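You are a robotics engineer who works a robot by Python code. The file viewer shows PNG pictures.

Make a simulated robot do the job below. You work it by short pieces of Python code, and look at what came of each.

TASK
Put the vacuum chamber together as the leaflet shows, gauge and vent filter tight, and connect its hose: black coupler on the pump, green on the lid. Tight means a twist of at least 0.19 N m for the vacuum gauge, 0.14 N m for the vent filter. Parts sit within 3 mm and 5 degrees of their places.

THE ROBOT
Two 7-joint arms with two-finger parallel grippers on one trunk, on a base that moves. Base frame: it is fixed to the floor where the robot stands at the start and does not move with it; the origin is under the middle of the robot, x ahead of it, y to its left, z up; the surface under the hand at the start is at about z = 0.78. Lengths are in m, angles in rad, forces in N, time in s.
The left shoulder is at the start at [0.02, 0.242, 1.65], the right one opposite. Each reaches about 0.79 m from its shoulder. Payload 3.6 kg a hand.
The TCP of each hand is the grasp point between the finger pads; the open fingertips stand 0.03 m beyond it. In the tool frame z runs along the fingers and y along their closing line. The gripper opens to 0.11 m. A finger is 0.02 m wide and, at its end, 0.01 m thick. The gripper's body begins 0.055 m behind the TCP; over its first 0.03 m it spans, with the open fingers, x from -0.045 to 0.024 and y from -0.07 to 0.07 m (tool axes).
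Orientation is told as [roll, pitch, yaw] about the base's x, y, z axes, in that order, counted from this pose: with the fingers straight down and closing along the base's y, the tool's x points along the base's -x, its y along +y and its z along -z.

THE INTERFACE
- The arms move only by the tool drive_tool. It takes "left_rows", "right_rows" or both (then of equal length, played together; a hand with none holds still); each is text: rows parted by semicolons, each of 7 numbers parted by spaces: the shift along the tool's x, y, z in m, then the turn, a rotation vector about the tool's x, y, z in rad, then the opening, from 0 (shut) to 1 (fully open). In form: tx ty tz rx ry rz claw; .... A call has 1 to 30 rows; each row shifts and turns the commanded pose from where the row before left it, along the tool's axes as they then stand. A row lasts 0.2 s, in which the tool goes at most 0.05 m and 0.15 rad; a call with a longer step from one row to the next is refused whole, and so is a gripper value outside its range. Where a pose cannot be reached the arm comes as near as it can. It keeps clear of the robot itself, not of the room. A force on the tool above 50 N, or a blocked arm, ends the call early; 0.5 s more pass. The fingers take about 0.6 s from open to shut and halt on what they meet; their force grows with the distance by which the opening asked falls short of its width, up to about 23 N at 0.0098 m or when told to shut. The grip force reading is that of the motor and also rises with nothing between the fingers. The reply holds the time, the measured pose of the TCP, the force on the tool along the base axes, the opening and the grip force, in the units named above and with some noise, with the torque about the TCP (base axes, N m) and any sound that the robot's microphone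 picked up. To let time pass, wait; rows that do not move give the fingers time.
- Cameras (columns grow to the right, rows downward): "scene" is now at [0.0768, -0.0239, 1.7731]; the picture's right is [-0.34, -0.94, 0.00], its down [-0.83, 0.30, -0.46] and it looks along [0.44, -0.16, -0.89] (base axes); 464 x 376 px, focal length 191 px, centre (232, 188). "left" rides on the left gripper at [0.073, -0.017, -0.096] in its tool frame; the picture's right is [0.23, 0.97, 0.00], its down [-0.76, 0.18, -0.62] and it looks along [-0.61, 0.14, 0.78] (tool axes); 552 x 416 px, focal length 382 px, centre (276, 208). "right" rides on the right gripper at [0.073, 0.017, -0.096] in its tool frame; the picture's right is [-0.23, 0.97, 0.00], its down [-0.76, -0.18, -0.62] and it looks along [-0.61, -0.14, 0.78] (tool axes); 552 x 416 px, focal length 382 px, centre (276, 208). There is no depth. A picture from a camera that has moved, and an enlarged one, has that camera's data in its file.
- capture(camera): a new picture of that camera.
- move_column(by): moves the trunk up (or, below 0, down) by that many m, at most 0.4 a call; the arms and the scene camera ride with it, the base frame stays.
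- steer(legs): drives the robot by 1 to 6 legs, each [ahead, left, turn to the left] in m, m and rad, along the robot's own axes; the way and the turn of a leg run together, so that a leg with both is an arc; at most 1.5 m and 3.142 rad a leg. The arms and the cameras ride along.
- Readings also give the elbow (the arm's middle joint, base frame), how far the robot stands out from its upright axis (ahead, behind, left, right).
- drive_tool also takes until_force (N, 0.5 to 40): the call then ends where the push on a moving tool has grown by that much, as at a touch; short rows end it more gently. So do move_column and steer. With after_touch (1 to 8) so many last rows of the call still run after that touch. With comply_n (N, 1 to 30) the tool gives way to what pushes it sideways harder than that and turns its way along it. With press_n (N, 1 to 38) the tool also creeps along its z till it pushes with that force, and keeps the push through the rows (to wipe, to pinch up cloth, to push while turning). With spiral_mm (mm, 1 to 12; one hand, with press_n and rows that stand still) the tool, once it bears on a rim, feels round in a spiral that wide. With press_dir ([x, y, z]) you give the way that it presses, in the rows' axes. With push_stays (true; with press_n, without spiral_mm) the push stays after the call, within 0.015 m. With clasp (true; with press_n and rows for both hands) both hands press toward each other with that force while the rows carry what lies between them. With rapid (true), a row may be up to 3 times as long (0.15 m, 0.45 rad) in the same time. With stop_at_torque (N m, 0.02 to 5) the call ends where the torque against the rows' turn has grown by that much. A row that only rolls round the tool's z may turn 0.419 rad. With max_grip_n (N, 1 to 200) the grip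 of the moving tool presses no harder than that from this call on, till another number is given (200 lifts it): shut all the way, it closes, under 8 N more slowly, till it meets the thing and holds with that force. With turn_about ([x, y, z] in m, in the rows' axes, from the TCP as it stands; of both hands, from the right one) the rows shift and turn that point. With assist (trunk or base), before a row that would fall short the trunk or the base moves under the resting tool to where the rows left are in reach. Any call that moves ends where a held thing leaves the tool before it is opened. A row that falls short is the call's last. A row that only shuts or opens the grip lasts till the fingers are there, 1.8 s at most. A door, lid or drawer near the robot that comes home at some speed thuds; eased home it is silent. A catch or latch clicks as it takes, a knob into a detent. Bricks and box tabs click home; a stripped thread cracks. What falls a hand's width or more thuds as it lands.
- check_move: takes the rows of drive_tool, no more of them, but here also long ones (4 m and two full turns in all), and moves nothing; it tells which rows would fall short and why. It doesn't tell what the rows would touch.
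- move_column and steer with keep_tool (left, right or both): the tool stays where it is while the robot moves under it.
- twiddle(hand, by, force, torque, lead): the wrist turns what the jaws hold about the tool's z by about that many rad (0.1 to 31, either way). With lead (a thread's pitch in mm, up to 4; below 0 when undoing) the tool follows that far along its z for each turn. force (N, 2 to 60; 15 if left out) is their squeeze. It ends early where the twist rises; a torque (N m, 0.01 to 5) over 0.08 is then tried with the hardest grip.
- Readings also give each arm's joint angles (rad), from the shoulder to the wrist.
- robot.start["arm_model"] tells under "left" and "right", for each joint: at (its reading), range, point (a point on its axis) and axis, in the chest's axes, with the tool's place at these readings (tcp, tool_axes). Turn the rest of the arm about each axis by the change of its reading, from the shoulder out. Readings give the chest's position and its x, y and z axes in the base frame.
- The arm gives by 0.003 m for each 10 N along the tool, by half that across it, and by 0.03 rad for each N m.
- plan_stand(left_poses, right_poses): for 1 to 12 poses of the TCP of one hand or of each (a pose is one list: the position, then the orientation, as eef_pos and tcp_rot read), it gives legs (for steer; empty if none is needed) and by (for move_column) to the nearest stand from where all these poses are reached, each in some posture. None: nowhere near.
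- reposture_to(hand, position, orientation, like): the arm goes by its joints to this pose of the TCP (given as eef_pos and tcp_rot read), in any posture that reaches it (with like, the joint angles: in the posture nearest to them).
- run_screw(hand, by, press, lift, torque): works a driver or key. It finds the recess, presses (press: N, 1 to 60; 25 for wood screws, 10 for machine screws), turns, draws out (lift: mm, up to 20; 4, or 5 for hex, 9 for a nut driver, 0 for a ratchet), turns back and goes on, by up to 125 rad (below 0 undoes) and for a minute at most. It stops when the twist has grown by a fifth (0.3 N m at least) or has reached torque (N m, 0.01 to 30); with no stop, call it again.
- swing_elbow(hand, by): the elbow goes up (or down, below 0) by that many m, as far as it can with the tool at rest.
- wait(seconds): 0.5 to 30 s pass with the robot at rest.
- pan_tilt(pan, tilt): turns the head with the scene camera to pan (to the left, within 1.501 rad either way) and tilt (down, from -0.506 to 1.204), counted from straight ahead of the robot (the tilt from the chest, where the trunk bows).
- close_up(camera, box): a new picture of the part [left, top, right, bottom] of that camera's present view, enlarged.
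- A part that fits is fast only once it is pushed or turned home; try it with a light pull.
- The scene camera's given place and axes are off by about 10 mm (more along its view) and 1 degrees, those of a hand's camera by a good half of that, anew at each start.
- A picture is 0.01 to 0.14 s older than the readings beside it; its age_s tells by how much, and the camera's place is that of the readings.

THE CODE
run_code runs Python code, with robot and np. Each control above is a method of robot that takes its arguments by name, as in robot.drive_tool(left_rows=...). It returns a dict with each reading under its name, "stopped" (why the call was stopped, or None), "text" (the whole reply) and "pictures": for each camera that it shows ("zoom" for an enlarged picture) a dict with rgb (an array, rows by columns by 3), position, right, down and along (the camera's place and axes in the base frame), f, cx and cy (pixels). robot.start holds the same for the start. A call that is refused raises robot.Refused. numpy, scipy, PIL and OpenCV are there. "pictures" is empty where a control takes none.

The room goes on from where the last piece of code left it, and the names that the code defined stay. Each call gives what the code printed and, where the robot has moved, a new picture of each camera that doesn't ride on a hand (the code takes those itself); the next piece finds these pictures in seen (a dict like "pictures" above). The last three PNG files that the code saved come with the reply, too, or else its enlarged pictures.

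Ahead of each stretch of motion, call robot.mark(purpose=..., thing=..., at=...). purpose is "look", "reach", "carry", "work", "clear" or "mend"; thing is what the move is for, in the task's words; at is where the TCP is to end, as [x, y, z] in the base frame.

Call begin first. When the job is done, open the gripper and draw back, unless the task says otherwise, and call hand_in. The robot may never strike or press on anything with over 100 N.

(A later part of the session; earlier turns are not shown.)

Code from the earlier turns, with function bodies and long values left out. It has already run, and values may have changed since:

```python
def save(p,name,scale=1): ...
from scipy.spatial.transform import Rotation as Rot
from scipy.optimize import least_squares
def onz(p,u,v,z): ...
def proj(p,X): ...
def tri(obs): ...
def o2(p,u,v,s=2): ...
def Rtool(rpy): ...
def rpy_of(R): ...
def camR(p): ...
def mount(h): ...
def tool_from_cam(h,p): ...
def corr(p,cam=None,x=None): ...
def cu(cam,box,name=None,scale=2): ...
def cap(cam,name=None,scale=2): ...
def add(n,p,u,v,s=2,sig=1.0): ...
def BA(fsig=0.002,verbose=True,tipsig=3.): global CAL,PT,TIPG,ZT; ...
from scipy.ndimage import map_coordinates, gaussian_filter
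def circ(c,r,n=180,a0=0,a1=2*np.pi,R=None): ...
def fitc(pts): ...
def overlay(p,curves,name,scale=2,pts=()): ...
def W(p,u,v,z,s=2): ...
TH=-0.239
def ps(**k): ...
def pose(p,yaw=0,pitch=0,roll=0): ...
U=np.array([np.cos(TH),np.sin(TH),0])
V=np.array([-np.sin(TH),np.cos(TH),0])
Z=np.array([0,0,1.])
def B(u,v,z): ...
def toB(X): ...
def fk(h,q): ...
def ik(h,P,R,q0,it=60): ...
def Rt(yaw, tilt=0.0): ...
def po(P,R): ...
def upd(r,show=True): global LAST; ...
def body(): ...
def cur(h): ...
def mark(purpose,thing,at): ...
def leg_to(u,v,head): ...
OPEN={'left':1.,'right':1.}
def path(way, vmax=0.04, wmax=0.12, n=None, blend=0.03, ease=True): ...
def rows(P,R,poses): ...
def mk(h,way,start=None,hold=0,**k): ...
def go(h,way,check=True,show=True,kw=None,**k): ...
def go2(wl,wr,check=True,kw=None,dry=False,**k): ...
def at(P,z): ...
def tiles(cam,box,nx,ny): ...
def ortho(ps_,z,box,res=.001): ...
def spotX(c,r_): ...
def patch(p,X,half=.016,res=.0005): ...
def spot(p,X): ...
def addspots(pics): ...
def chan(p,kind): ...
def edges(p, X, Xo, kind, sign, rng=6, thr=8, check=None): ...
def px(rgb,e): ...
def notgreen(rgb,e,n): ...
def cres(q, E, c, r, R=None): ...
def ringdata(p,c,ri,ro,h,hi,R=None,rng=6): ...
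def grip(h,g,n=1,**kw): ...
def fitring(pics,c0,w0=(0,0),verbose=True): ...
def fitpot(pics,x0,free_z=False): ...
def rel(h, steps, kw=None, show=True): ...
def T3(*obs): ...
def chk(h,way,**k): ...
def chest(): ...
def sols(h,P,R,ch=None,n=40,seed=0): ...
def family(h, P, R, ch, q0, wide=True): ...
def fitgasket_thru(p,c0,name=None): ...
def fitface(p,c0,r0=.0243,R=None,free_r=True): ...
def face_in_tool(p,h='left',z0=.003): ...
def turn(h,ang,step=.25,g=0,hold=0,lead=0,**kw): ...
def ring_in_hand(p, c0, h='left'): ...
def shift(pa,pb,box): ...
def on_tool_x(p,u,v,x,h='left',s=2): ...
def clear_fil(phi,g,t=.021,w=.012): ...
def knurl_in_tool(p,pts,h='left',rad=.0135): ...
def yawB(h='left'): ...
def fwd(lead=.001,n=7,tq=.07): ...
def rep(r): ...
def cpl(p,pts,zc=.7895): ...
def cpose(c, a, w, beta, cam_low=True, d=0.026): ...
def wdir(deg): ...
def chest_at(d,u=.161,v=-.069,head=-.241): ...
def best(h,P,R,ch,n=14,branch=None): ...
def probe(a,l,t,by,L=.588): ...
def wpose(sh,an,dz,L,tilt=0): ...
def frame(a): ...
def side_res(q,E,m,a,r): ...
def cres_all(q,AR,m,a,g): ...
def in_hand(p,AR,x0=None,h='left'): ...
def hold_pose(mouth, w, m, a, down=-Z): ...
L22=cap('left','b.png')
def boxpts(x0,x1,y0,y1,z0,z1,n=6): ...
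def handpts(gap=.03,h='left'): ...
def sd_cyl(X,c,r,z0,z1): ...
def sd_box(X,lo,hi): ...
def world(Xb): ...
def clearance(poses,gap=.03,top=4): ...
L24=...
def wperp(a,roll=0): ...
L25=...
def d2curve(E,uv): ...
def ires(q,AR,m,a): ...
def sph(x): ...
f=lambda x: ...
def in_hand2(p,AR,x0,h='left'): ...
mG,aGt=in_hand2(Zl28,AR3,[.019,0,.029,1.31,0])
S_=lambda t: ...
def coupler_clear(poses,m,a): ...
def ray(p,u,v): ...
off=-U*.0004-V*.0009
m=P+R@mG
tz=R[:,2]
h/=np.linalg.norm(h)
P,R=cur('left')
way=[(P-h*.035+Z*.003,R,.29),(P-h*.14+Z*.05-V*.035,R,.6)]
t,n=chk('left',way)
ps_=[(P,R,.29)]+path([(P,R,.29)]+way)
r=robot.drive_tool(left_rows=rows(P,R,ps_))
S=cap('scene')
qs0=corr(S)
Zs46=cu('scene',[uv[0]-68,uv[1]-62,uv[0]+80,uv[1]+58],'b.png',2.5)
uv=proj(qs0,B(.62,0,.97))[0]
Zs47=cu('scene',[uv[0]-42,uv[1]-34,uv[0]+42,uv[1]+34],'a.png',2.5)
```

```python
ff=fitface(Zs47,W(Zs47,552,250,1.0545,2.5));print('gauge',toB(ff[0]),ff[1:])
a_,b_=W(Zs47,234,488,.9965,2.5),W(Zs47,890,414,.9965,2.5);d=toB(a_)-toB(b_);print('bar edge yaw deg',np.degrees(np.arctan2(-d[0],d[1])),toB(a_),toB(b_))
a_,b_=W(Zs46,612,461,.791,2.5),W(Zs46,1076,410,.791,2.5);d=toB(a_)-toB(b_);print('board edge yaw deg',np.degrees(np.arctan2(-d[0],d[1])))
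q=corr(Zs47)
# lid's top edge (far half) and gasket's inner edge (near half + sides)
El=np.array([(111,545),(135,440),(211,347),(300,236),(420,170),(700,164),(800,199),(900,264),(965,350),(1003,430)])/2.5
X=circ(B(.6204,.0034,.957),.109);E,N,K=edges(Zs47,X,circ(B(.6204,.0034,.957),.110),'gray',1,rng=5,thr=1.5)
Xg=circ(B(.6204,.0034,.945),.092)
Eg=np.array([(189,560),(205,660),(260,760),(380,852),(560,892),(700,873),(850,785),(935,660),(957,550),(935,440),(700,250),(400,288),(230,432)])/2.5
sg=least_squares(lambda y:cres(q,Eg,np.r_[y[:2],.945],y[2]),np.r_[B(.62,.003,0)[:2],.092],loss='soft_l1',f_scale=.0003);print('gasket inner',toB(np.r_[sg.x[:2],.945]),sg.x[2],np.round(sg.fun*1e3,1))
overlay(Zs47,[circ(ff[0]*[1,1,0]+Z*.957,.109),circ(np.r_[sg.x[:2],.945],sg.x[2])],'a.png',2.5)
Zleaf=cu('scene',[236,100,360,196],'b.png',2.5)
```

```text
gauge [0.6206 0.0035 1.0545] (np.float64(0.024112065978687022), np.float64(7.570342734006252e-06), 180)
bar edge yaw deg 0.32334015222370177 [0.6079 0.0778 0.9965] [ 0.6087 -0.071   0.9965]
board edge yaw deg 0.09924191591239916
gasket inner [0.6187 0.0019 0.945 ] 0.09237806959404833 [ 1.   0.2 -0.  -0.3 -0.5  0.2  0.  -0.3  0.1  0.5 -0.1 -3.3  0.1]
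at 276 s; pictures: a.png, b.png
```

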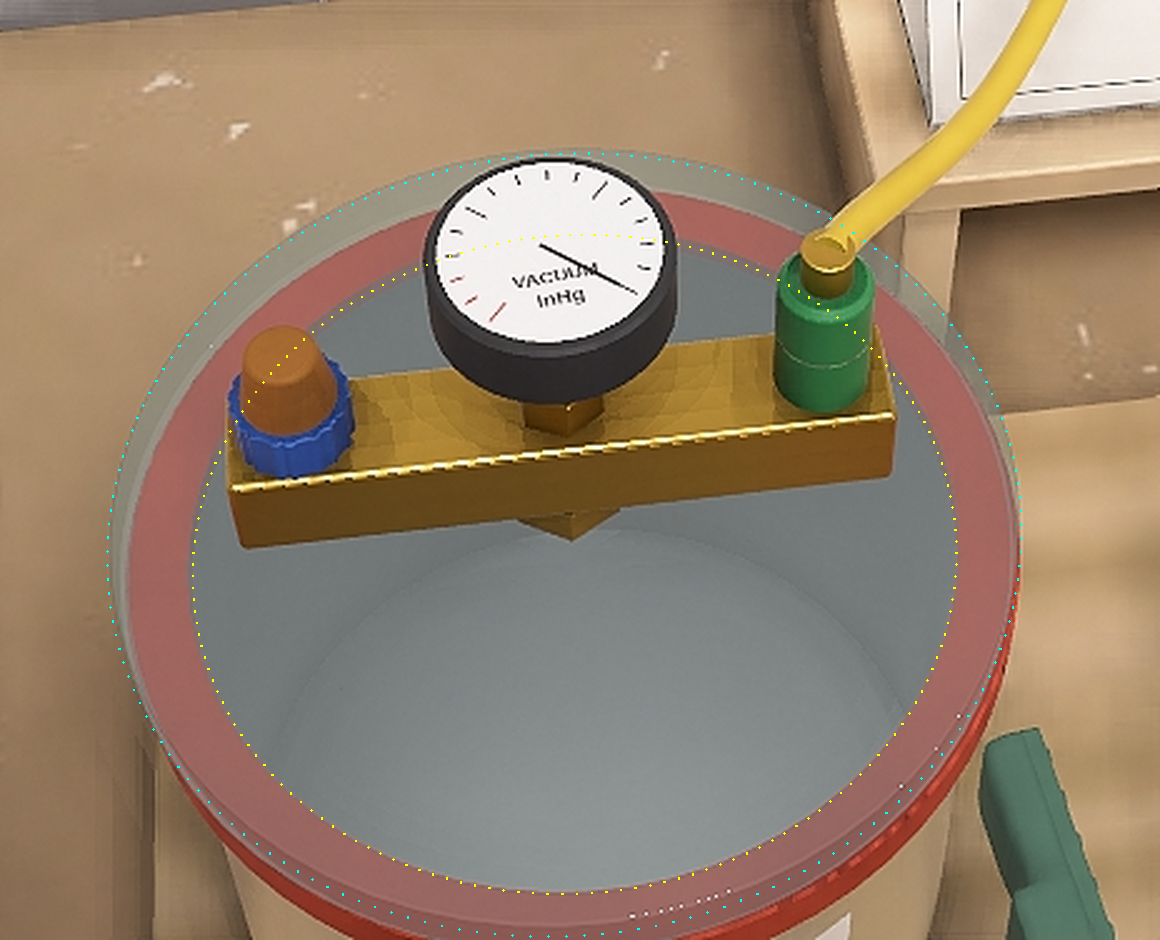

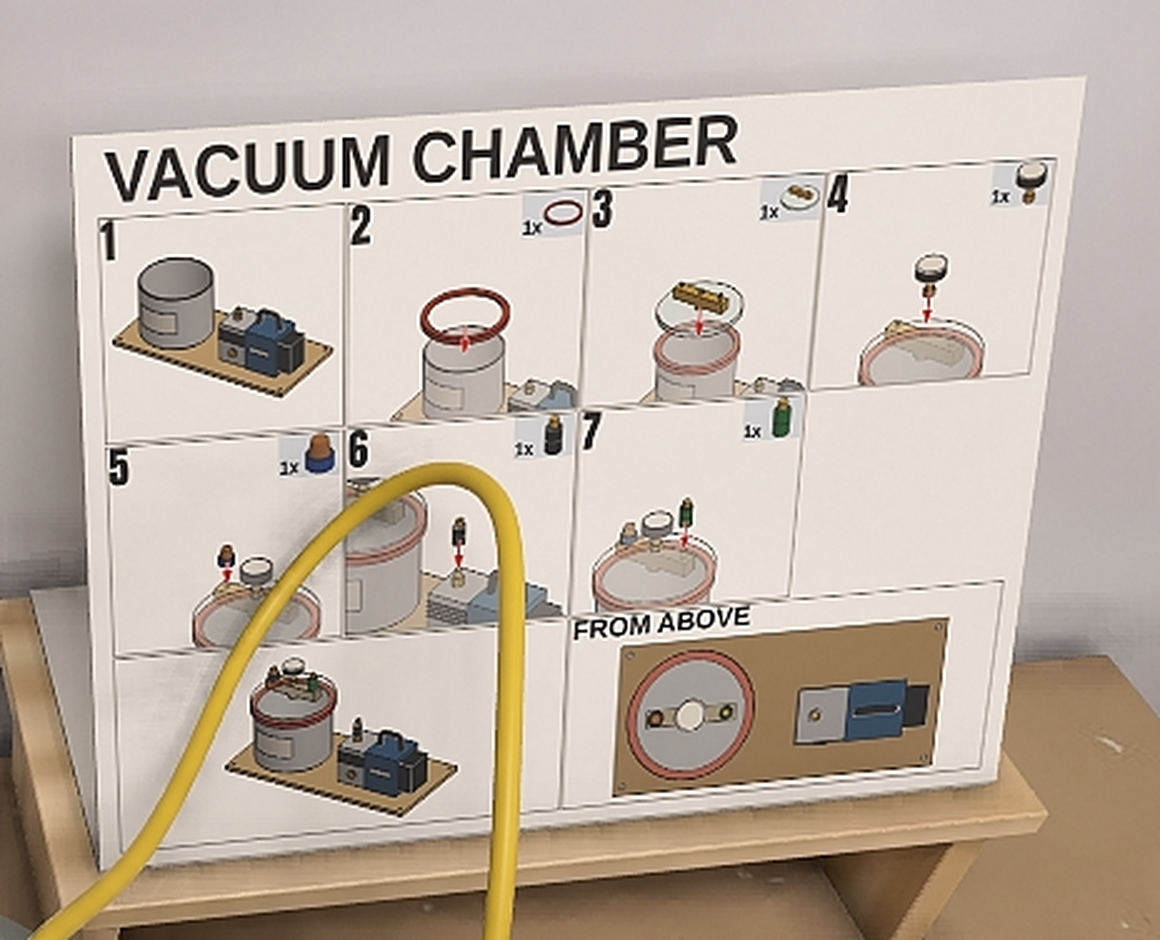

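```python
qs0=corr(cap('scene'));uv=proj(qs0,B(.619,0.002,.95))[0]
Zs48=cu('scene',[uv[0]-44,uv[1]-35,uv[0]+44,uv[1]+36],'b.png',2.5)
q=corr(Zs48)
def fitring(p,c,r,kind,signs,a0=0,a1=2*np.pi,thr=2,fix_r=False,rngs=(6,3,2)):
    x=np.r_[c[:2],r]
    for rg in rngs:
        Es=[]
        cc=np.r_[x[:2],c[2]]
        for sg in signs:
            E,N,K=edges(p,circ(cc,x[2],n=360,a0=a0,a1=a1),circ(cc,x[2]+.001,n=360,a0=a0,a1=a1),kind,sg,rng=rg,thr=thr);Es.append(E)
        E=np.vstack(Es)
        s=least_squares(lambda y:cres(corr(p),E,np.r_[y[:2],c[2]],r if fix_r else y[2]),x,loss='cauchy',f_scale=.0002);x=s.x
        if fix_r: x[2]=r
    return np.r_[x[:2],c[2]],x[2],np.median(np.abs(s.fun)),E
out=[]
c,r_,e,E=fitring(Zs48,B(.6187,.0019,.945),.0924,'red',[1]);print('gasket inner',toB(c),r_,e,len(E));out.append(circ(c,r_))
c,r_,e,E=fitring(Zs48,B(.6187,.0019,.945),.1065,'red',[-1],a0=TH-2.0,a1=TH+2.0);print('gasket outer far',toB(c),r_,e,len(E));out.append(circ(c,r_))
c,r_,e,E=fitring(Zs48,B(.620,.002,.957),.109,'red',[1],a0=TH-1.2,a1=TH+1.9);print('lid far free r',toB(c),r_,e,len(E))
c,r_,e,E=fitring(Zs48,B(.620,.002,.957),.109,'red',[1],a0=TH-1.2,a1=TH+1.9,fix_r=True);print('lid far',toB(c),r_,e,len(E));out.append(circ(c,r_));out.append(circ(c-Z*.012,r_,a0=TH+1.8,a1=TH+4.4))
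overlay(Zs48,out,'a.png',2.5)
```

```text
gasket inner [0.6202 0.0021 0.945 ] 0.09322813758166235 5.23717542694202e-06 300
gasket outer far [0.6197 0.0018 0.945 ] 0.10786111867873192 0.00015487389812635088 304
lid far free r [0.6225 0.0032 0.957 ] 0.10869067806671567 5.521314261208721e-07 348
lid far [0.6222 0.003  0.957 ] 0.109 0.00014026817610367226 349
at 276 s; pictures: b.png, a.png
```

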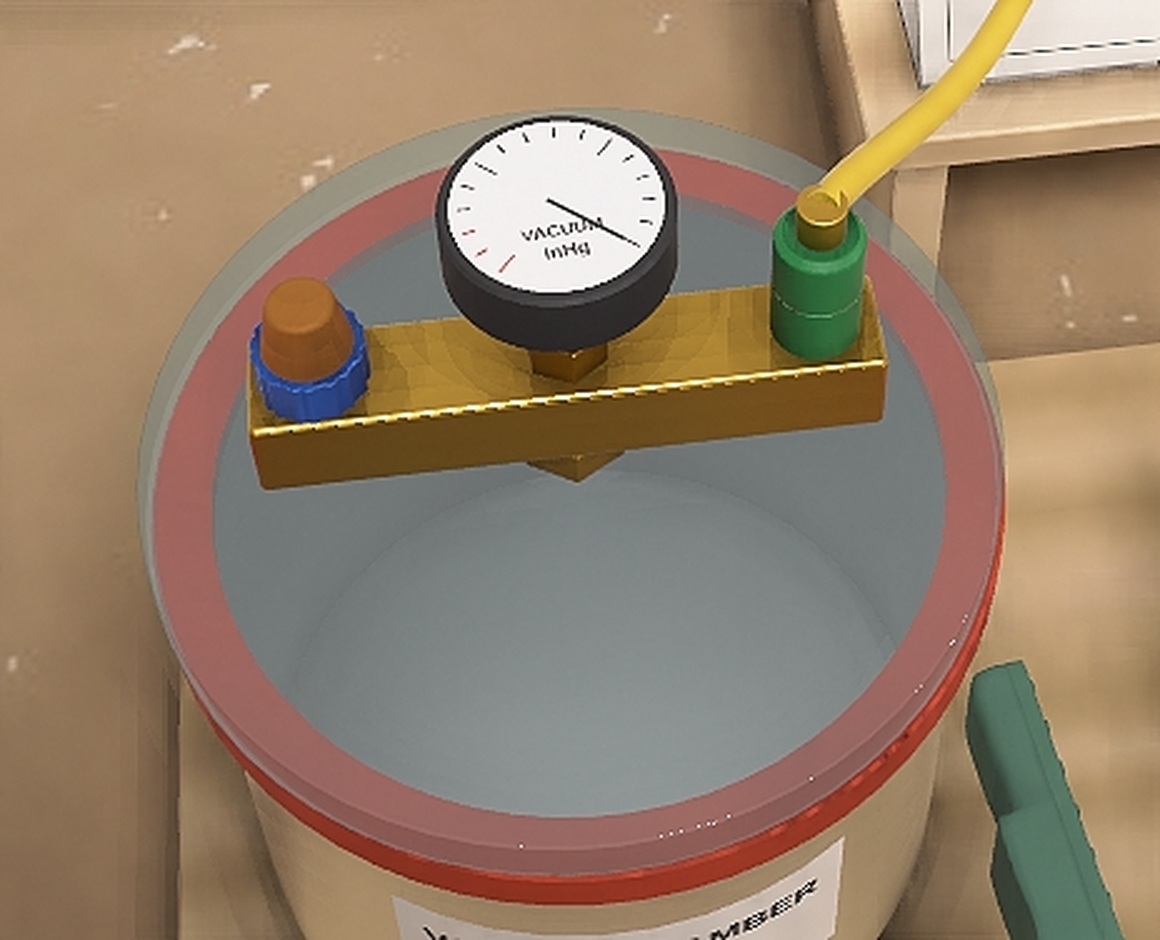

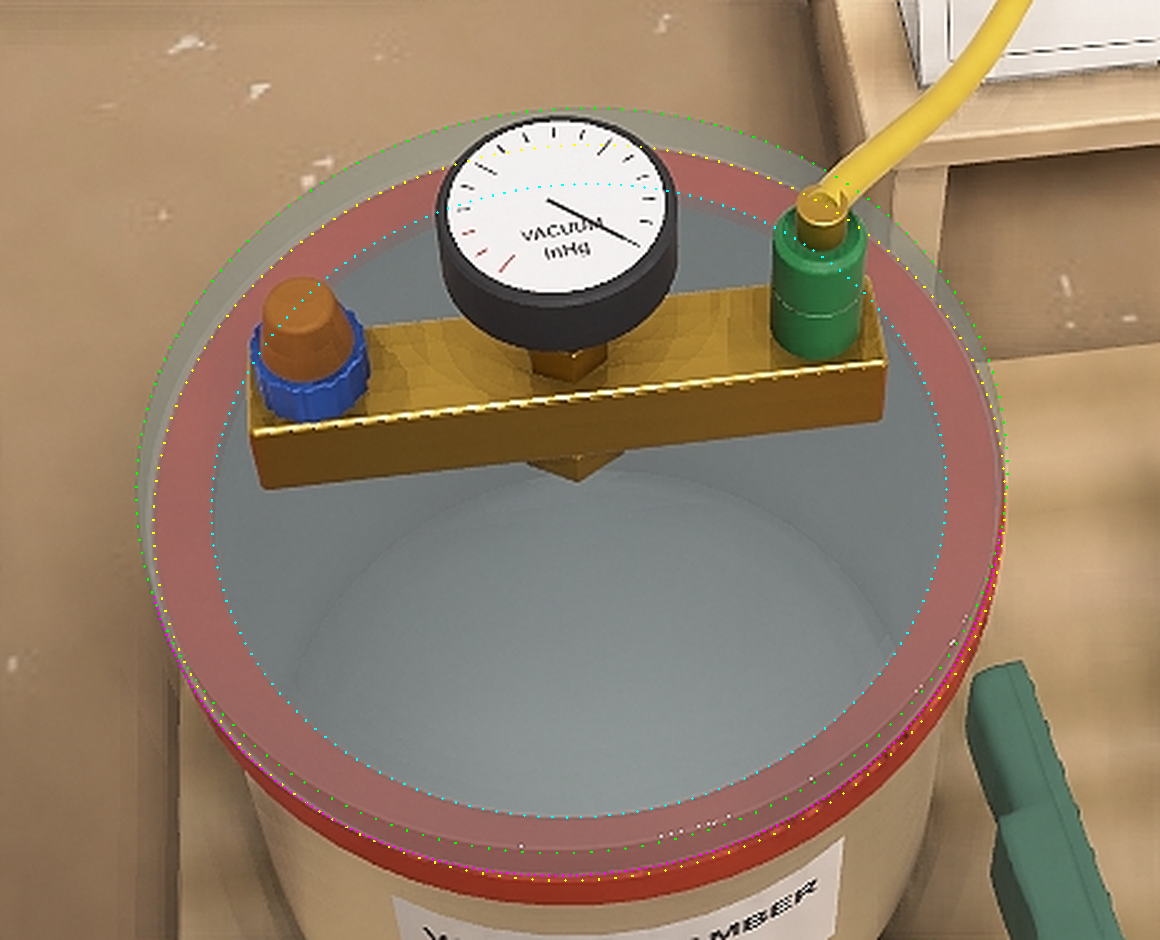

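```python
q=corr(Zs48)
cg,rg,e,Eg=fitring(Zs48,B(.6202,.0021,.945),.0932,'red',[1])
cl,rl,e,Ef=fitring(Zs48,B(.6222,.003,.957),.109,'red',[1],a0=TH-1.2,a1=TH+1.5)
cn,rn,e,En=fitring(Zs48,B(.6222,.003,.945),.109,'red',[1],a0=TH+2.1,a1=TH+4.6,thr=6,rngs=(4,3,2));print('near',toB(cn),rn,e,len(En))
def f(y): return np.r_[cres(q,Ef,np.r_[y[:2],y[3]],y[2]),cres(q,En,np.r_[y[:2],.945],y[2])]
s=least_squares(f,np.r_[cl[:2],.109,.957],loss='cauchy',f_scale=.0002);print('cyl',toB(np.r_[s.x[:2],0])-toB(cg*[1,1,0]),s.x[2:],np.percentile(np.abs(s.fun),[50,90]))
# profile across the near rim, in mm at the gasket's top plane
for ang in (np.pi,np.pi*.85,np.pi*1.15,np.pi*.5):
    d=np.cos(ang)*U+np.sin(ang)*V
    rr=np.arange(.088,.122,.0005);uv=proj(q,cg+np.outer(rr,d))
    print(round(ang,2),[(round(x*1e3,1),int(map_coordinates(Zs48['rgb'][...,1].astype(float),[[v-.5],[u-.5]],order=1)[0])) for x,(u,v) in zip(rr,uv)][::2])
uv=proj(qs0,B(.52,0.002,.95))[0]
Za=cu('scene',[uv[0]-20,uv[1]-16,uv[0]+20,uv[1]+16],'a.png',2.5)
uv=proj(qs0,B(.62,0.1,.95))[0]
Zb=cu('scene',[uv[0]-20,uv[1]-16,uv[0]+20,uv[1]+16],'b.png',2.5)
```

```text
near [0.6214 0.0034 0.945 ] 0.10837971050809161 3.052474613518541e-06 345
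cyl [0.001  0.0013 0.    ] [0.1082 0.9592] [0.     0.0002]
3.14 [(np.float64(88.0), 150), (np.float64(89.0), 149), (np.float64(90.0), 150), (np.float64(91.0), 149), (np.float64(92.0), 149), (np.float64(93.0), 140), (np.float64(94.0), 103), (np.float64(95.0), 104), (np.float64(96.0), 104), (np.float64(97.0), 104), (np.float64(98.0), 104), (np.float64(99.0), 104), (np.float64(100.0), 107), (np.float64(101.0), 100), (np.float64(102.0), 91), (np.float64(103.0), 90), (np.float64(104.0), 88), (np.float64(105.0), 90), (np.float64(106.0), 90), (np.float64(107.0), 88), (np.float64(108.0), 75), (np.float64(109.0), 50), (np.float64(110.0), 52), (np.float64(111.0), 53), (np.float64(112.0), 53), (np.float64(113.0), 53), (np.float64(114.0), 67), (np.float64(115.0), 129), (np.float64(116.0), 128), (np.float64(117.0), 128), (np.float64(118.0), 129), (np.float64(119.0), 130), (np.float64(120.0), 130), (np.float64(121.0), 154)]
2.67 [(np.float64(88.0), 137), (np.float64(89.0), 136), (np.float64(90.0), 137), (np.float64(91.0), 137), (np.float64(92.0), 138), (np.float64(93.0), 130), (np.float64(94.0), 103), (np.float64(95.0), 103), (np.float64(96.0), 102), (np.float64(97.0), 102), (np.float64(98.0), 103), (np.float64(99.0), 102), (np.float64(100.0), 103), (np.float64(101.0), 102), (np.float64(102.0), 105), (np.float64(103.0), 87), (np.float64(104.0), 86), (np.float64(105.0), 87), (np.float64(106.0), 89), (np.float64(107.0), 90), (np.float64(108.0), 70), (np.float64(109.0), 48), (np.float64(110.0), 48), (np.float64(111.0), 48), (np.float64(112.0), 48), (np.float64(113.0), 45), (np.float64(114.0), 140), (np.float64(115.0), 134), (np.float64(116.0), 136), (np.float64(117.0), 135), (np.float64(118.0), 137), (np.float64(119.0), 139), (np.float64(120.0), 140), (np.float64(121.0), 140)]
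3.61 [(np.float64(88.0), 143), (np.float64(89.0), 141), (np.float64(90.0), 141), (np.float64(91.0), 142), (np.float64(92.0), 142), (np.float64(93.0), 132), (np.float64(94.0), 102), (np.float64(95.0), 102), (np.float64(96.0), 102), (np.float64(97.0), 102), (np.float64(98.0), 101), (np.float64(99.0), 101), (np.float64(100.0), 102), (np.float64(101.0), 107), (np.float64(102.0), 87), (np.float64(103.0), 91), (np.float64(104.0), 91), (np.float64(105.0), 93), (np.float64(106.0), 101), (np.float64(107.0), 55), (np.float64(108.0), 54), (np.float64(109.0), 54), (np.float64(110.0), 55), (np.float64(111.0), 55), (np.float64(112.0), 53), (np.float64(113.0), 76), (np.float64(114.0), 130), (np.float64(115.0), 133), (np.float64(116.0), 131), (np.float64(117.0), 132), (np.float64(118.0), 134), (np.float64(119.0), 133), (np.float64(120.0), 132), (np.float64(121.0), 132)]
1.57 [(np.float64(88.0), 120), (np.float64(89.0), 119), (np.float64(90.0), 118), (np.float64(91.0), 119), (np.float64(92.0), 117), (np.float64(93.0), 105), (np.float64(94.0), 100), (np.float64(95.0), 99), (np.float64(96.0), 100), (np.float64(97.0), 99), (np.float64(98.0), 100), (np.float64(99.0), 101), (np.float64(100.0), 100), (np.float64(101.0), 100), (np.float64(102.0), 100), (np.float64(103.0), 100), (np.float64(104.0), 101), (np.float64(105.0), 100), (np.float64(106.0), 101), (np.float64(107.0), 102), (np.float64(108.0), 128), (np.float64(109.0), 142), (np.float64(110.0), 129), (np.float64(111.0), 124), (np.float64(112.0), 120), (np.float64(113.0), 119), (np.float64(114.0), 119), (np.float64(115.0), 120), (np.float64(116.0), 120), (np.float64(117.0), 120), (np.float64(118.0), 121), (np.float64(119.0), 121), (np.float64(120.0), 122), (np.float64(121.0), 122)]
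at 276 s; pictures: a.png, b.png
```

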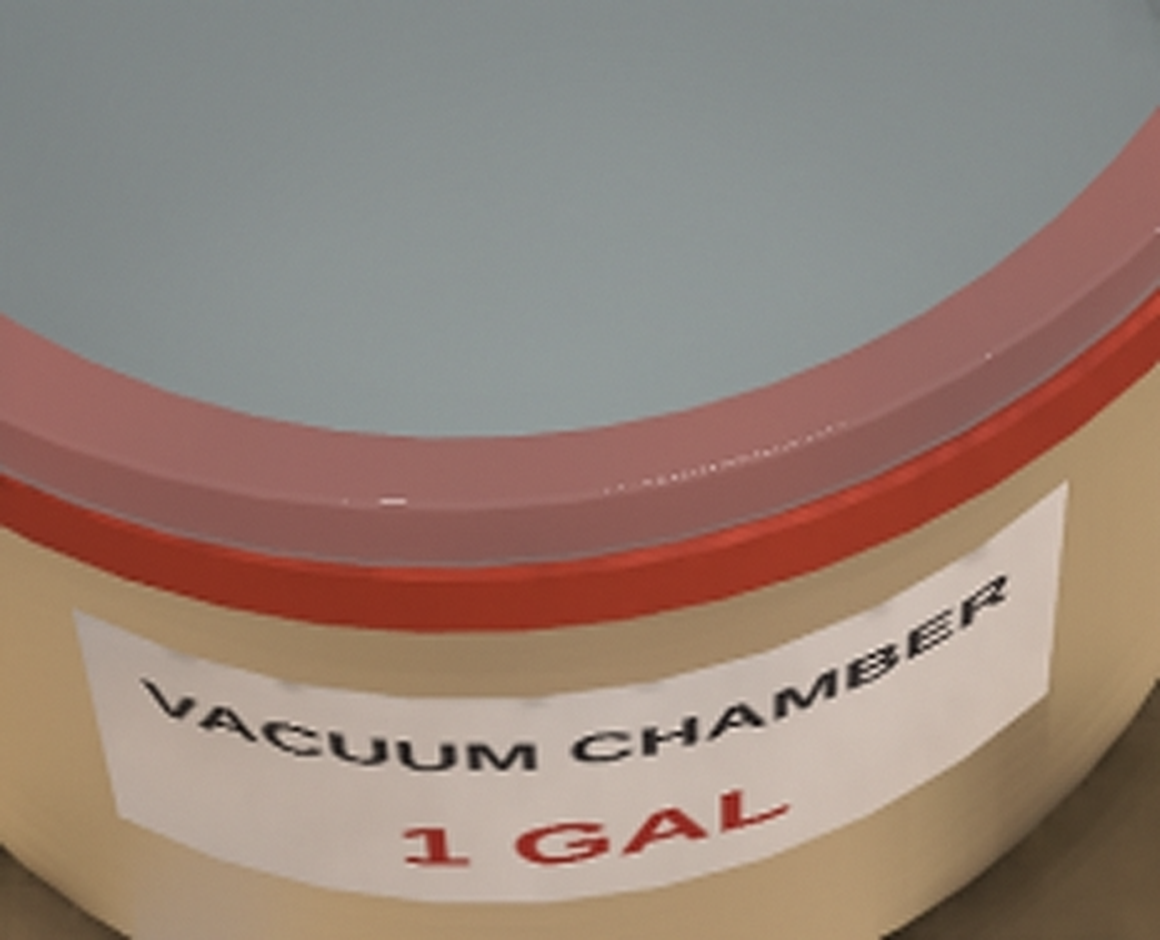

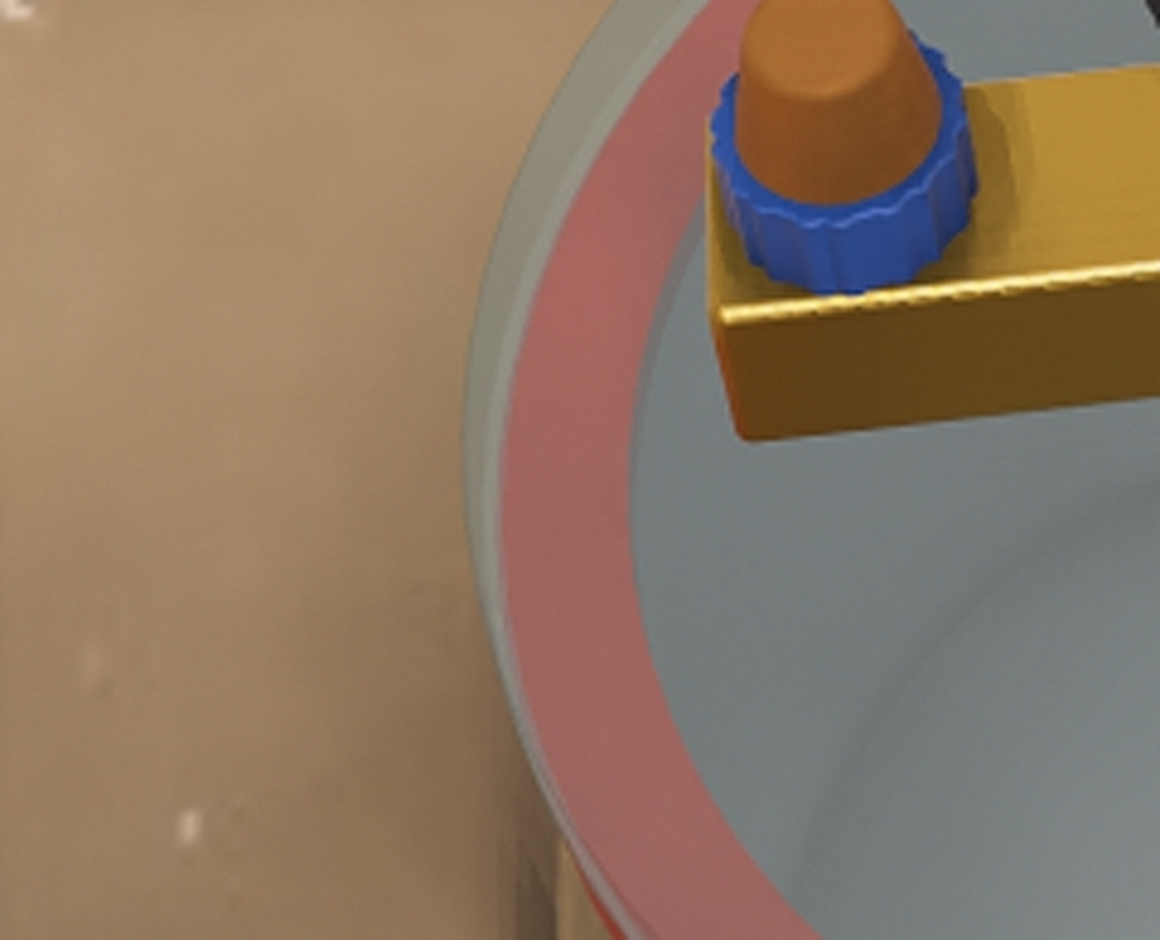

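```python
uv=proj(qs0,B(.61,0.002,.885))[0]
Zs49=cu('scene',[uv[0]-44,uv[1]-35,uv[0]+44,uv[1]+36],'a.png',2.5)
print('lid centre',toB(np.r_[s.x[:2],0]),'gasket',toB(cg))
overlay(Zs49,[circ(np.r_[cg[:2],.791],.1),circ(np.r_[cg[:2],.85],.1),circ(np.r_[cg[:2],.9],.1)],'b.png',2.5)
```

```text
lid centre [0.6211 0.0033 0.    ] gasket [0.6202 0.0021 0.945 ]
at 276 s; pictures: a.png, b.png
```

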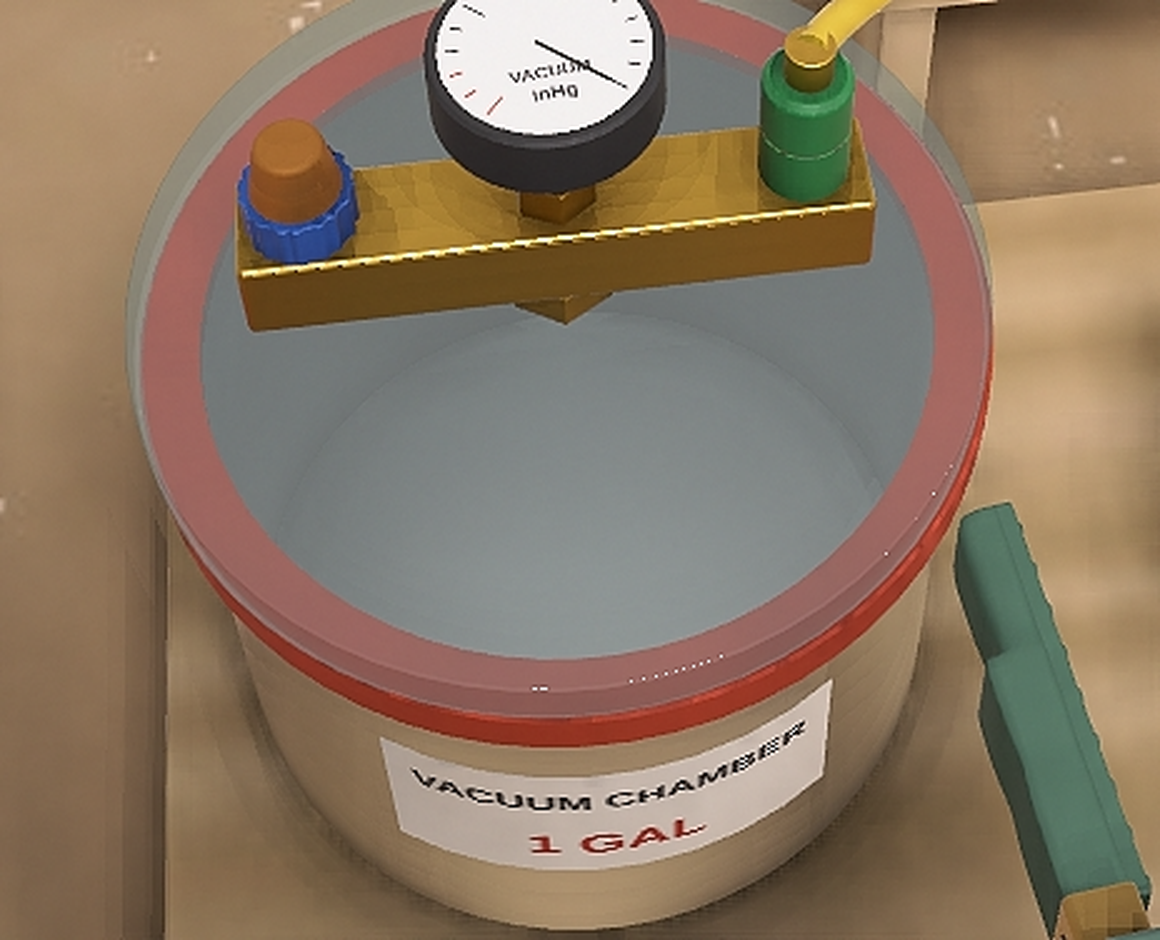

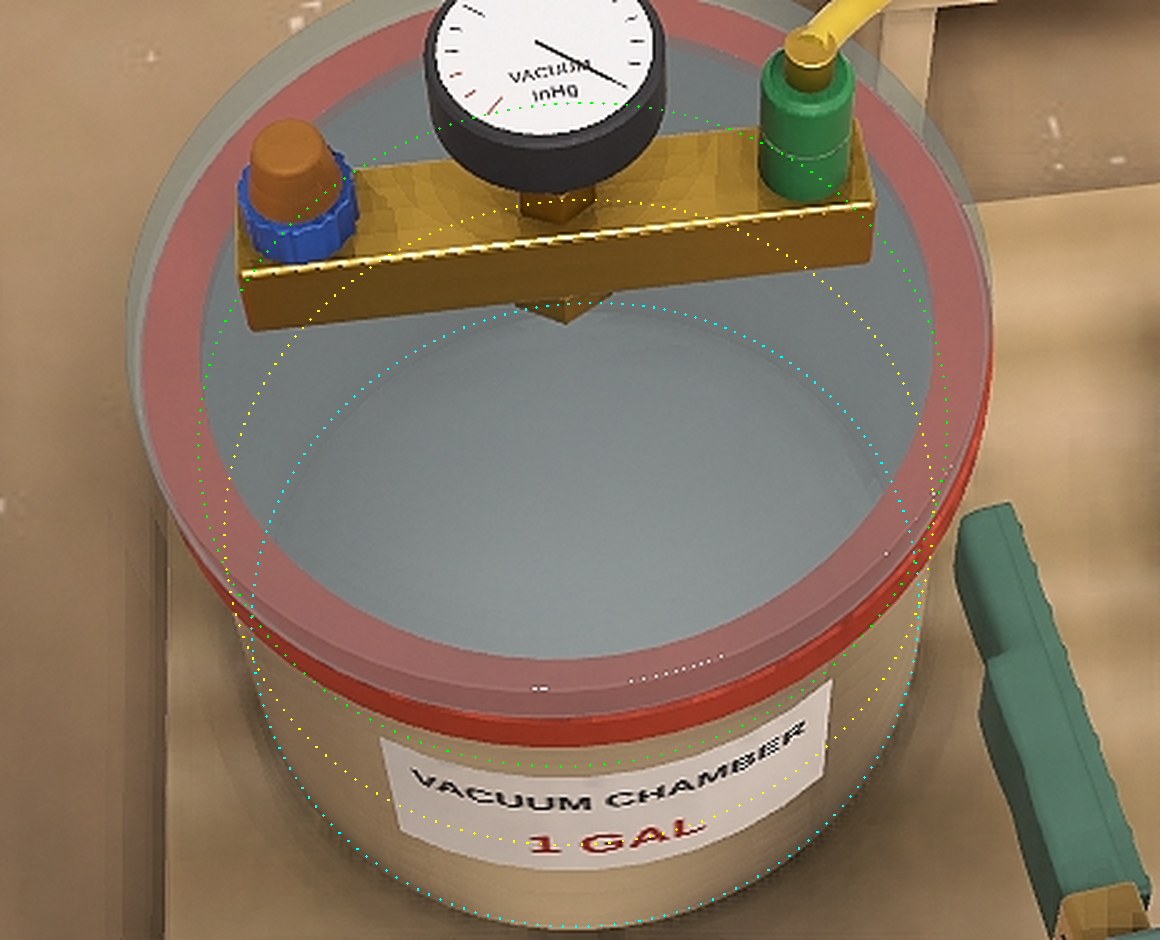

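```python
c,r_,e,E=fitring(Zs49,np.r_[cg[:2],.791],.1005,'gray',[-1],a0=TH+1.85,a1=TH+4.4,thr=1.5,rngs=(4,3,2));print('pot foot',toB(c),r_,e,len(E))
print('lid - pot mm',np.round((toB(np.r_[s.x[:2],0])-toB(c*[1,1,0]))*1e3,1),'gasket - pot mm',np.round((toB(cg)-toB(c))[:2]*1e3,1))
overlay(Zs49,[circ(c,r_)],'b.png',2.5)
S=cap('scene','s.png')
```

```text
pot foot [0.6184 0.0019 0.791 ] 0.09908521486094948 0.0001698781036300473 360
lid - pot mm [2.7 1.5 0. ] gasket - pot mm [1.7 0.2]
at 276 s; pictures: b.png, s.png
```

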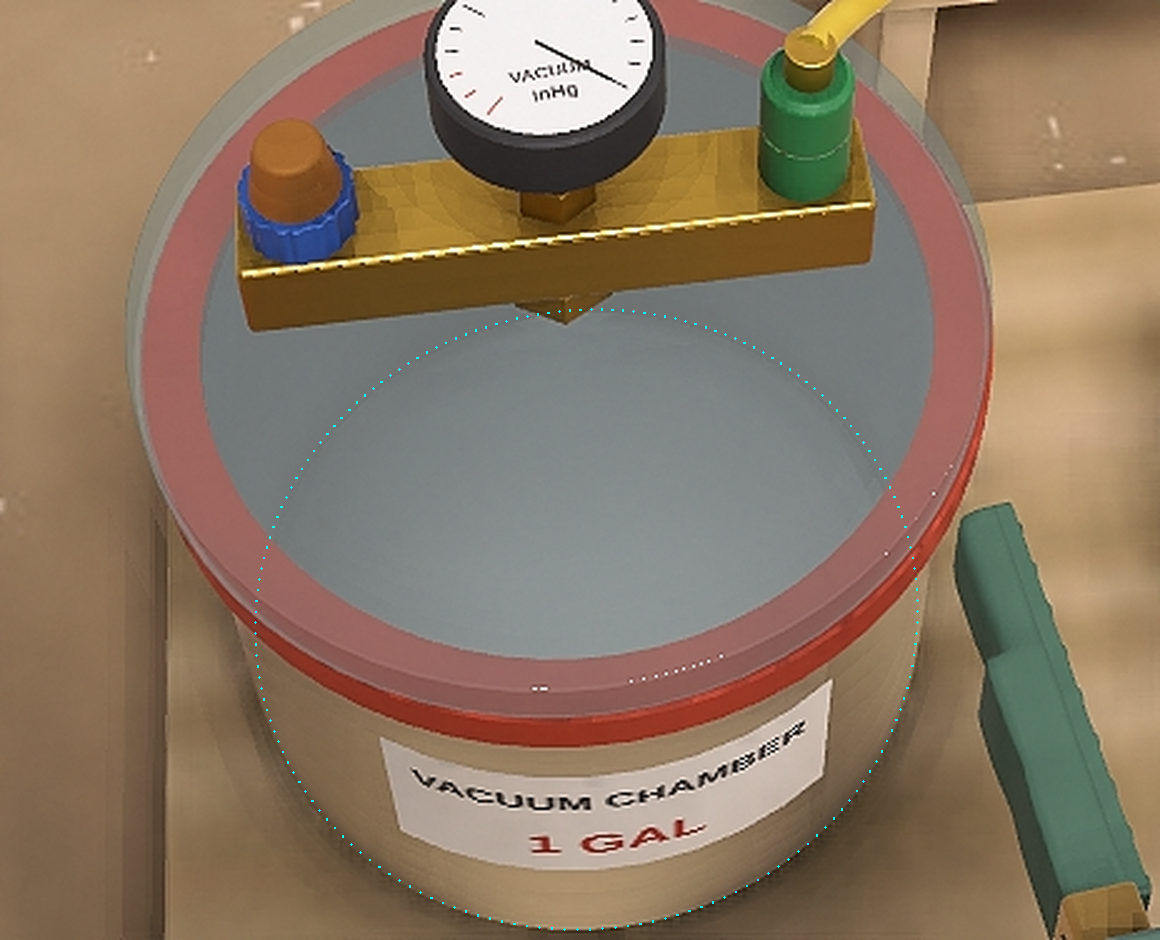

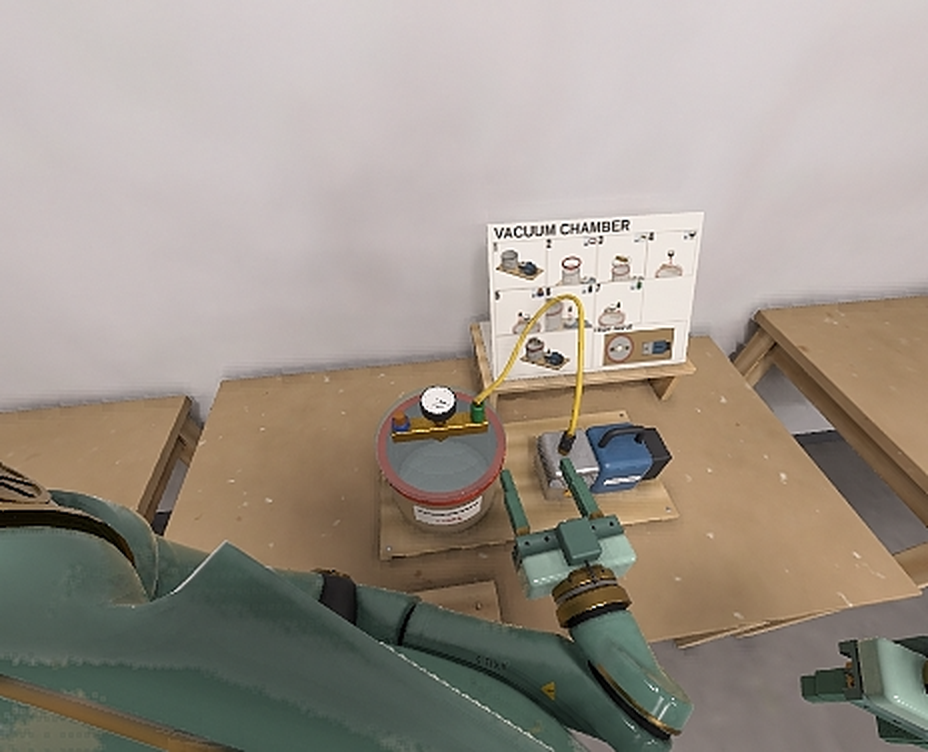

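```python
lst=[]
for k,v in list(globals().items()):
    if isinstance(v,dict) and 'rgb' in v and 'position' in v:
        try:
            qq=corr(v) if 'cam' in v else v
            X=np.vstack([circ(B(.619,.002,.945),.108,n=36),circ(B(.619,.002,.791),.1,n=36)])
            uv=proj(qq,X);H,Wd=v['rgb'].shape[:2];front=((X-qq['position'])@qq['along'])>0
            ins=(uv[:,0]>0)&(uv[:,0]<Wd)&(uv[:,1]>0)&(uv[:,1]<H)&front
            if ins[:36].mean()>.3: lst.append((k,v.get('cam'),np.round(toB(qq['position']),3),round(float(qq['f'])),round(ins[:36].mean(),2),round(ins[36:].mean(),2)))
        except Exception as e: print(k,e)
for l in lst: print(l)
```

```text
('L0', 'left', array([0.292, 0.171, 1.288]), 382, np.float64(0.5), np.float64(0.78))
('R0', 'right', array([ 0.34 , -0.078,  1.246]), 381, np.float64(1.0), np.float64(1.0))
('p', 'scene', array([ 0.271, -0.095,  1.415]), 851, np.float64(1.0), np.float64(0.78))
('S0', 'scene', array([ 0.082, -0.007,  1.776]), 191, np.float64(1.0), np.float64(1.0))
('Zs1', 'scene', array([ 0.082, -0.007,  1.776]), 956, np.float64(1.0), np.float64(1.0))
('Zr1', 'right', array([ 0.34 , -0.078,  1.246]), 634, np.float64(1.0), np.float64(1.0))
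('Zc', 'scene', array([ 0.082, -0.007,  1.776]), 652, np.float64(0.31), np.float64(0.28))
('L1', 'left', array([0.486, 0.026, 1.286]), 382, np.float64(0.72), np.float64(0.61))
('R1', 'right', array([ 0.474, -0.228,  1.246]), 381, np.float64(0.31), np.float64(0.42))
('Zs2', 'scene', array([ 0.239, -0.097,  1.776]), 632, np.float64(1.0), np.float64(1.0))
('Zl2', 'left', array([0.486, 0.026, 1.286]), 844, np.float64(0.72), np.float64(0.61))
('Zs3', 'scene', array([ 0.239, -0.097,  1.776]), 1149, np.float64(1.0), np.float64(1.0))
('Zs4', 'scene', array([ 0.237, -0.096,  1.776]), 796, np.float64(0.67), np.float64(0.61))
('Zs5', 'scene', array([ 0.237, -0.096,  1.776]), 1149, np.float64(1.0), np.float64(1.0))
('q', 'scene', array([0.274, 0.014, 1.5  ]), 1005, np.float64(1.0), np.float64(0.67))
('Zs7', 'scene', array([ 0.271, -0.095,  1.415]), 442, np.float64(1.0), np.float64(0.86))
('Zs9', 'scene', array([ 0.271, -0.095,  1.415]), 982, np.float64(1.0), np.float64(0.72))
('Zs10', 'scene', array([ 0.271, -0.095,  1.414]), 851, np.float64(1.0), np.float64(0.78))
('L6', 'left', array([0.545, 0.091, 1.078]), 382, np.float64(0.39), np.float64(0.47))
('Zs11', 'scene', array([ 0.271, -0.095,  1.414]), 851, np.float64(1.0), np.float64(0.78))
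('Zs14', 'scene', array([ 0.271, -0.095,  1.415]), 851, np.float64(1.0), np.float64(0.78))
('R7', 'right', array([0.623, 0.069, 1.103]), 381, np.float64(0.56), np.float64(0.53))
('Zs16', 'scene', array([ 0.246, -0.095,  1.563]), 843, np.float64(1.0), np.float64(1.0))
('R8', 'right', array([0.628, 0.068, 1.094]), 381, np.float64(0.56), np.float64(0.53))
('Zs17', 'scene', array([ 0.246, -0.095,  1.562]), 843, np.float64(1.0), np.float64(1.0))
('R9', 'right', array([0.628, 0.068, 1.094]), 381, np.float64(0.56), np.float64(0.53))
('Zs18', 'scene', array([ 0.243, -0.096,  1.562]), 843, np.float64(1.0), np.float64(1.0))
('Zs19', 'scene', array([ 0.245, -0.095,  1.563]), 843, np.float64(1.0), np.float64(1.0))
('L9', 'left', array([ 0.548, -0.009,  1.172]), 382, np.float64(0.61), np.float64(0.53))
('Zs20', 'scene', array([ 0.245, -0.095,  1.563]), 843, np.float64(1.0), np.float64(0.83))
('L10', 'left', array([ 0.548, -0.01 ,  1.159]), 382, np.float64(0.61), np.float64(0.56))
('L11', 'left', array([ 0.673, -0.044,  1.157]), 382, np.float64(0.58), np.float64(0.5))
('L12', 'left', array([0.69 , 0.012, 1.151]), 382, np.float64(0.58), np.float64(0.5))
('L13', 'left', array([0.668, 0.056, 1.151]), 382, np.float64(0.58), np.float64(0.53))
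('Zs26', 'scene', array([ 0.245, -0.095,  1.563]), 843, np.float64(1.0), np.float64(0.83))
('L15', 'left', array([0.552, 0.096, 1.158]), 382, np.float64(0.58), np.float64(0.58))
('L16', 'left', array([0.554, 0.093, 1.131]), 382, np.float64(0.56), np.float64(0.64))
('Zs28', 'scene', array([ 0.245, -0.095,  1.562]), 2211, np.float64(0.31), np.float64(0.14))
('L17', 'left', array([0.669, 0.114, 1.131]), 382, np.float64(0.75), np.float64(0.67))
('Zs29', 'scene', array([ 0.244, -0.096,  1.562]), 2211, np.float64(0.31), np.float64(0.14))
('L18', 'left', array([0.668, 0.113, 1.131]), 382, np.float64(0.72), np.float64(0.67))
('Zs30', 'scene', array([ 0.245, -0.095,  1.562]), 2211, np.float64(0.31), np.float64(0.14))
('L19', 'left', array([0.562, 0.109, 1.126]), 382, np.float64(0.64), np.float64(0.67))
('Zs31', 'scene', array([ 0.245, -0.095,  1.562]), 2211, np.float64(0.31), np.float64(0.14))
('Zs32', 'scene', array([ 0.245, -0.096,  1.562]), 843, np.float64(1.0), np.float64(0.83))
('Zs33', 'scene', array([ 0.245, -0.095,  1.562]), 843, np.float64(1.0), np.float64(0.83))
('Zs36', 'scene', array([ 0.316, -0.013,  1.324]), 885, np.float64(0.78), np.float64(0.47))
('L22', 'left', array([0.797, 0.253, 1.174]), 382, np.float64(0.83), np.float64(1.0))
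('S', 'scene', array([0.273, 0.016, 1.496]), 191, np.float64(1.0), np.float64(1.0))
('L24', 'left', array([0.725, 0.222, 1.169]), 382, np.float64(0.53), np.float64(0.89))
('Zs38', 'scene', array([0.273, 0.016, 1.496]), 442, np.float64(1.0), np.float64(1.0))
('L25', 'left', array([0.708, 0.291, 0.983]), 382, np.float64(0.44), np.float64(0.64))
('Zs40', 'scene', array([0.274, 0.016, 1.496]), 442, np.float64(1.0), np.float64(1.0))
('Zs42', 'scene', array([0.273, 0.016, 1.496]), 385, np.float64(1.0), np.float64(1.0))
('Zs43', 'scene', array([0.273, 0.016, 1.496]), 1838, np.float64(0.36), np.float64(0.22))
('qs', 'scene', array([0.274, 0.014, 1.5  ]), 1838, np.float64(0.33), np.float64(0.17))
('qs0', 'scene', array([0.274, 0.014, 1.5  ]), 191, np.float64(1.0), np.float64(1.0))
('Zs44', 'scene', array([0.273, 0.016, 1.496]), 1149, np.float64(0.61), np.float64(0.39))
('Zs45', 'scene', array([0.273, 0.016, 1.496]), 1149, np.float64(0.61), np.float64(0.44))
('Zs46', 'scene', array([0.273, 0.016, 1.496]), 597, np.float64(1.0), np.float64(1.0))
('Zs47', 'scene', array([0.273, 0.016, 1.496]), 1053, np.float64(0.89), np.float64(0.61))
('Zs48', 'scene', array([0.273, 0.016, 1.496]), 1005, np.float64(1.0), np.float64(0.72))
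('Zs49', 'scene', array([0.273, 0.016, 1.496]), 1005, np.float64(0.92), np.float64(1.0))
at 276 s; pictures: none, as the robot has not moved
```

```python
for nm,pp in (('a.png',L22),('b.png',L24),('c.png',L25)):
    save(pp,nm,2)
```

```text
at 276 s; pictures: a.png, b.png, c.png
```

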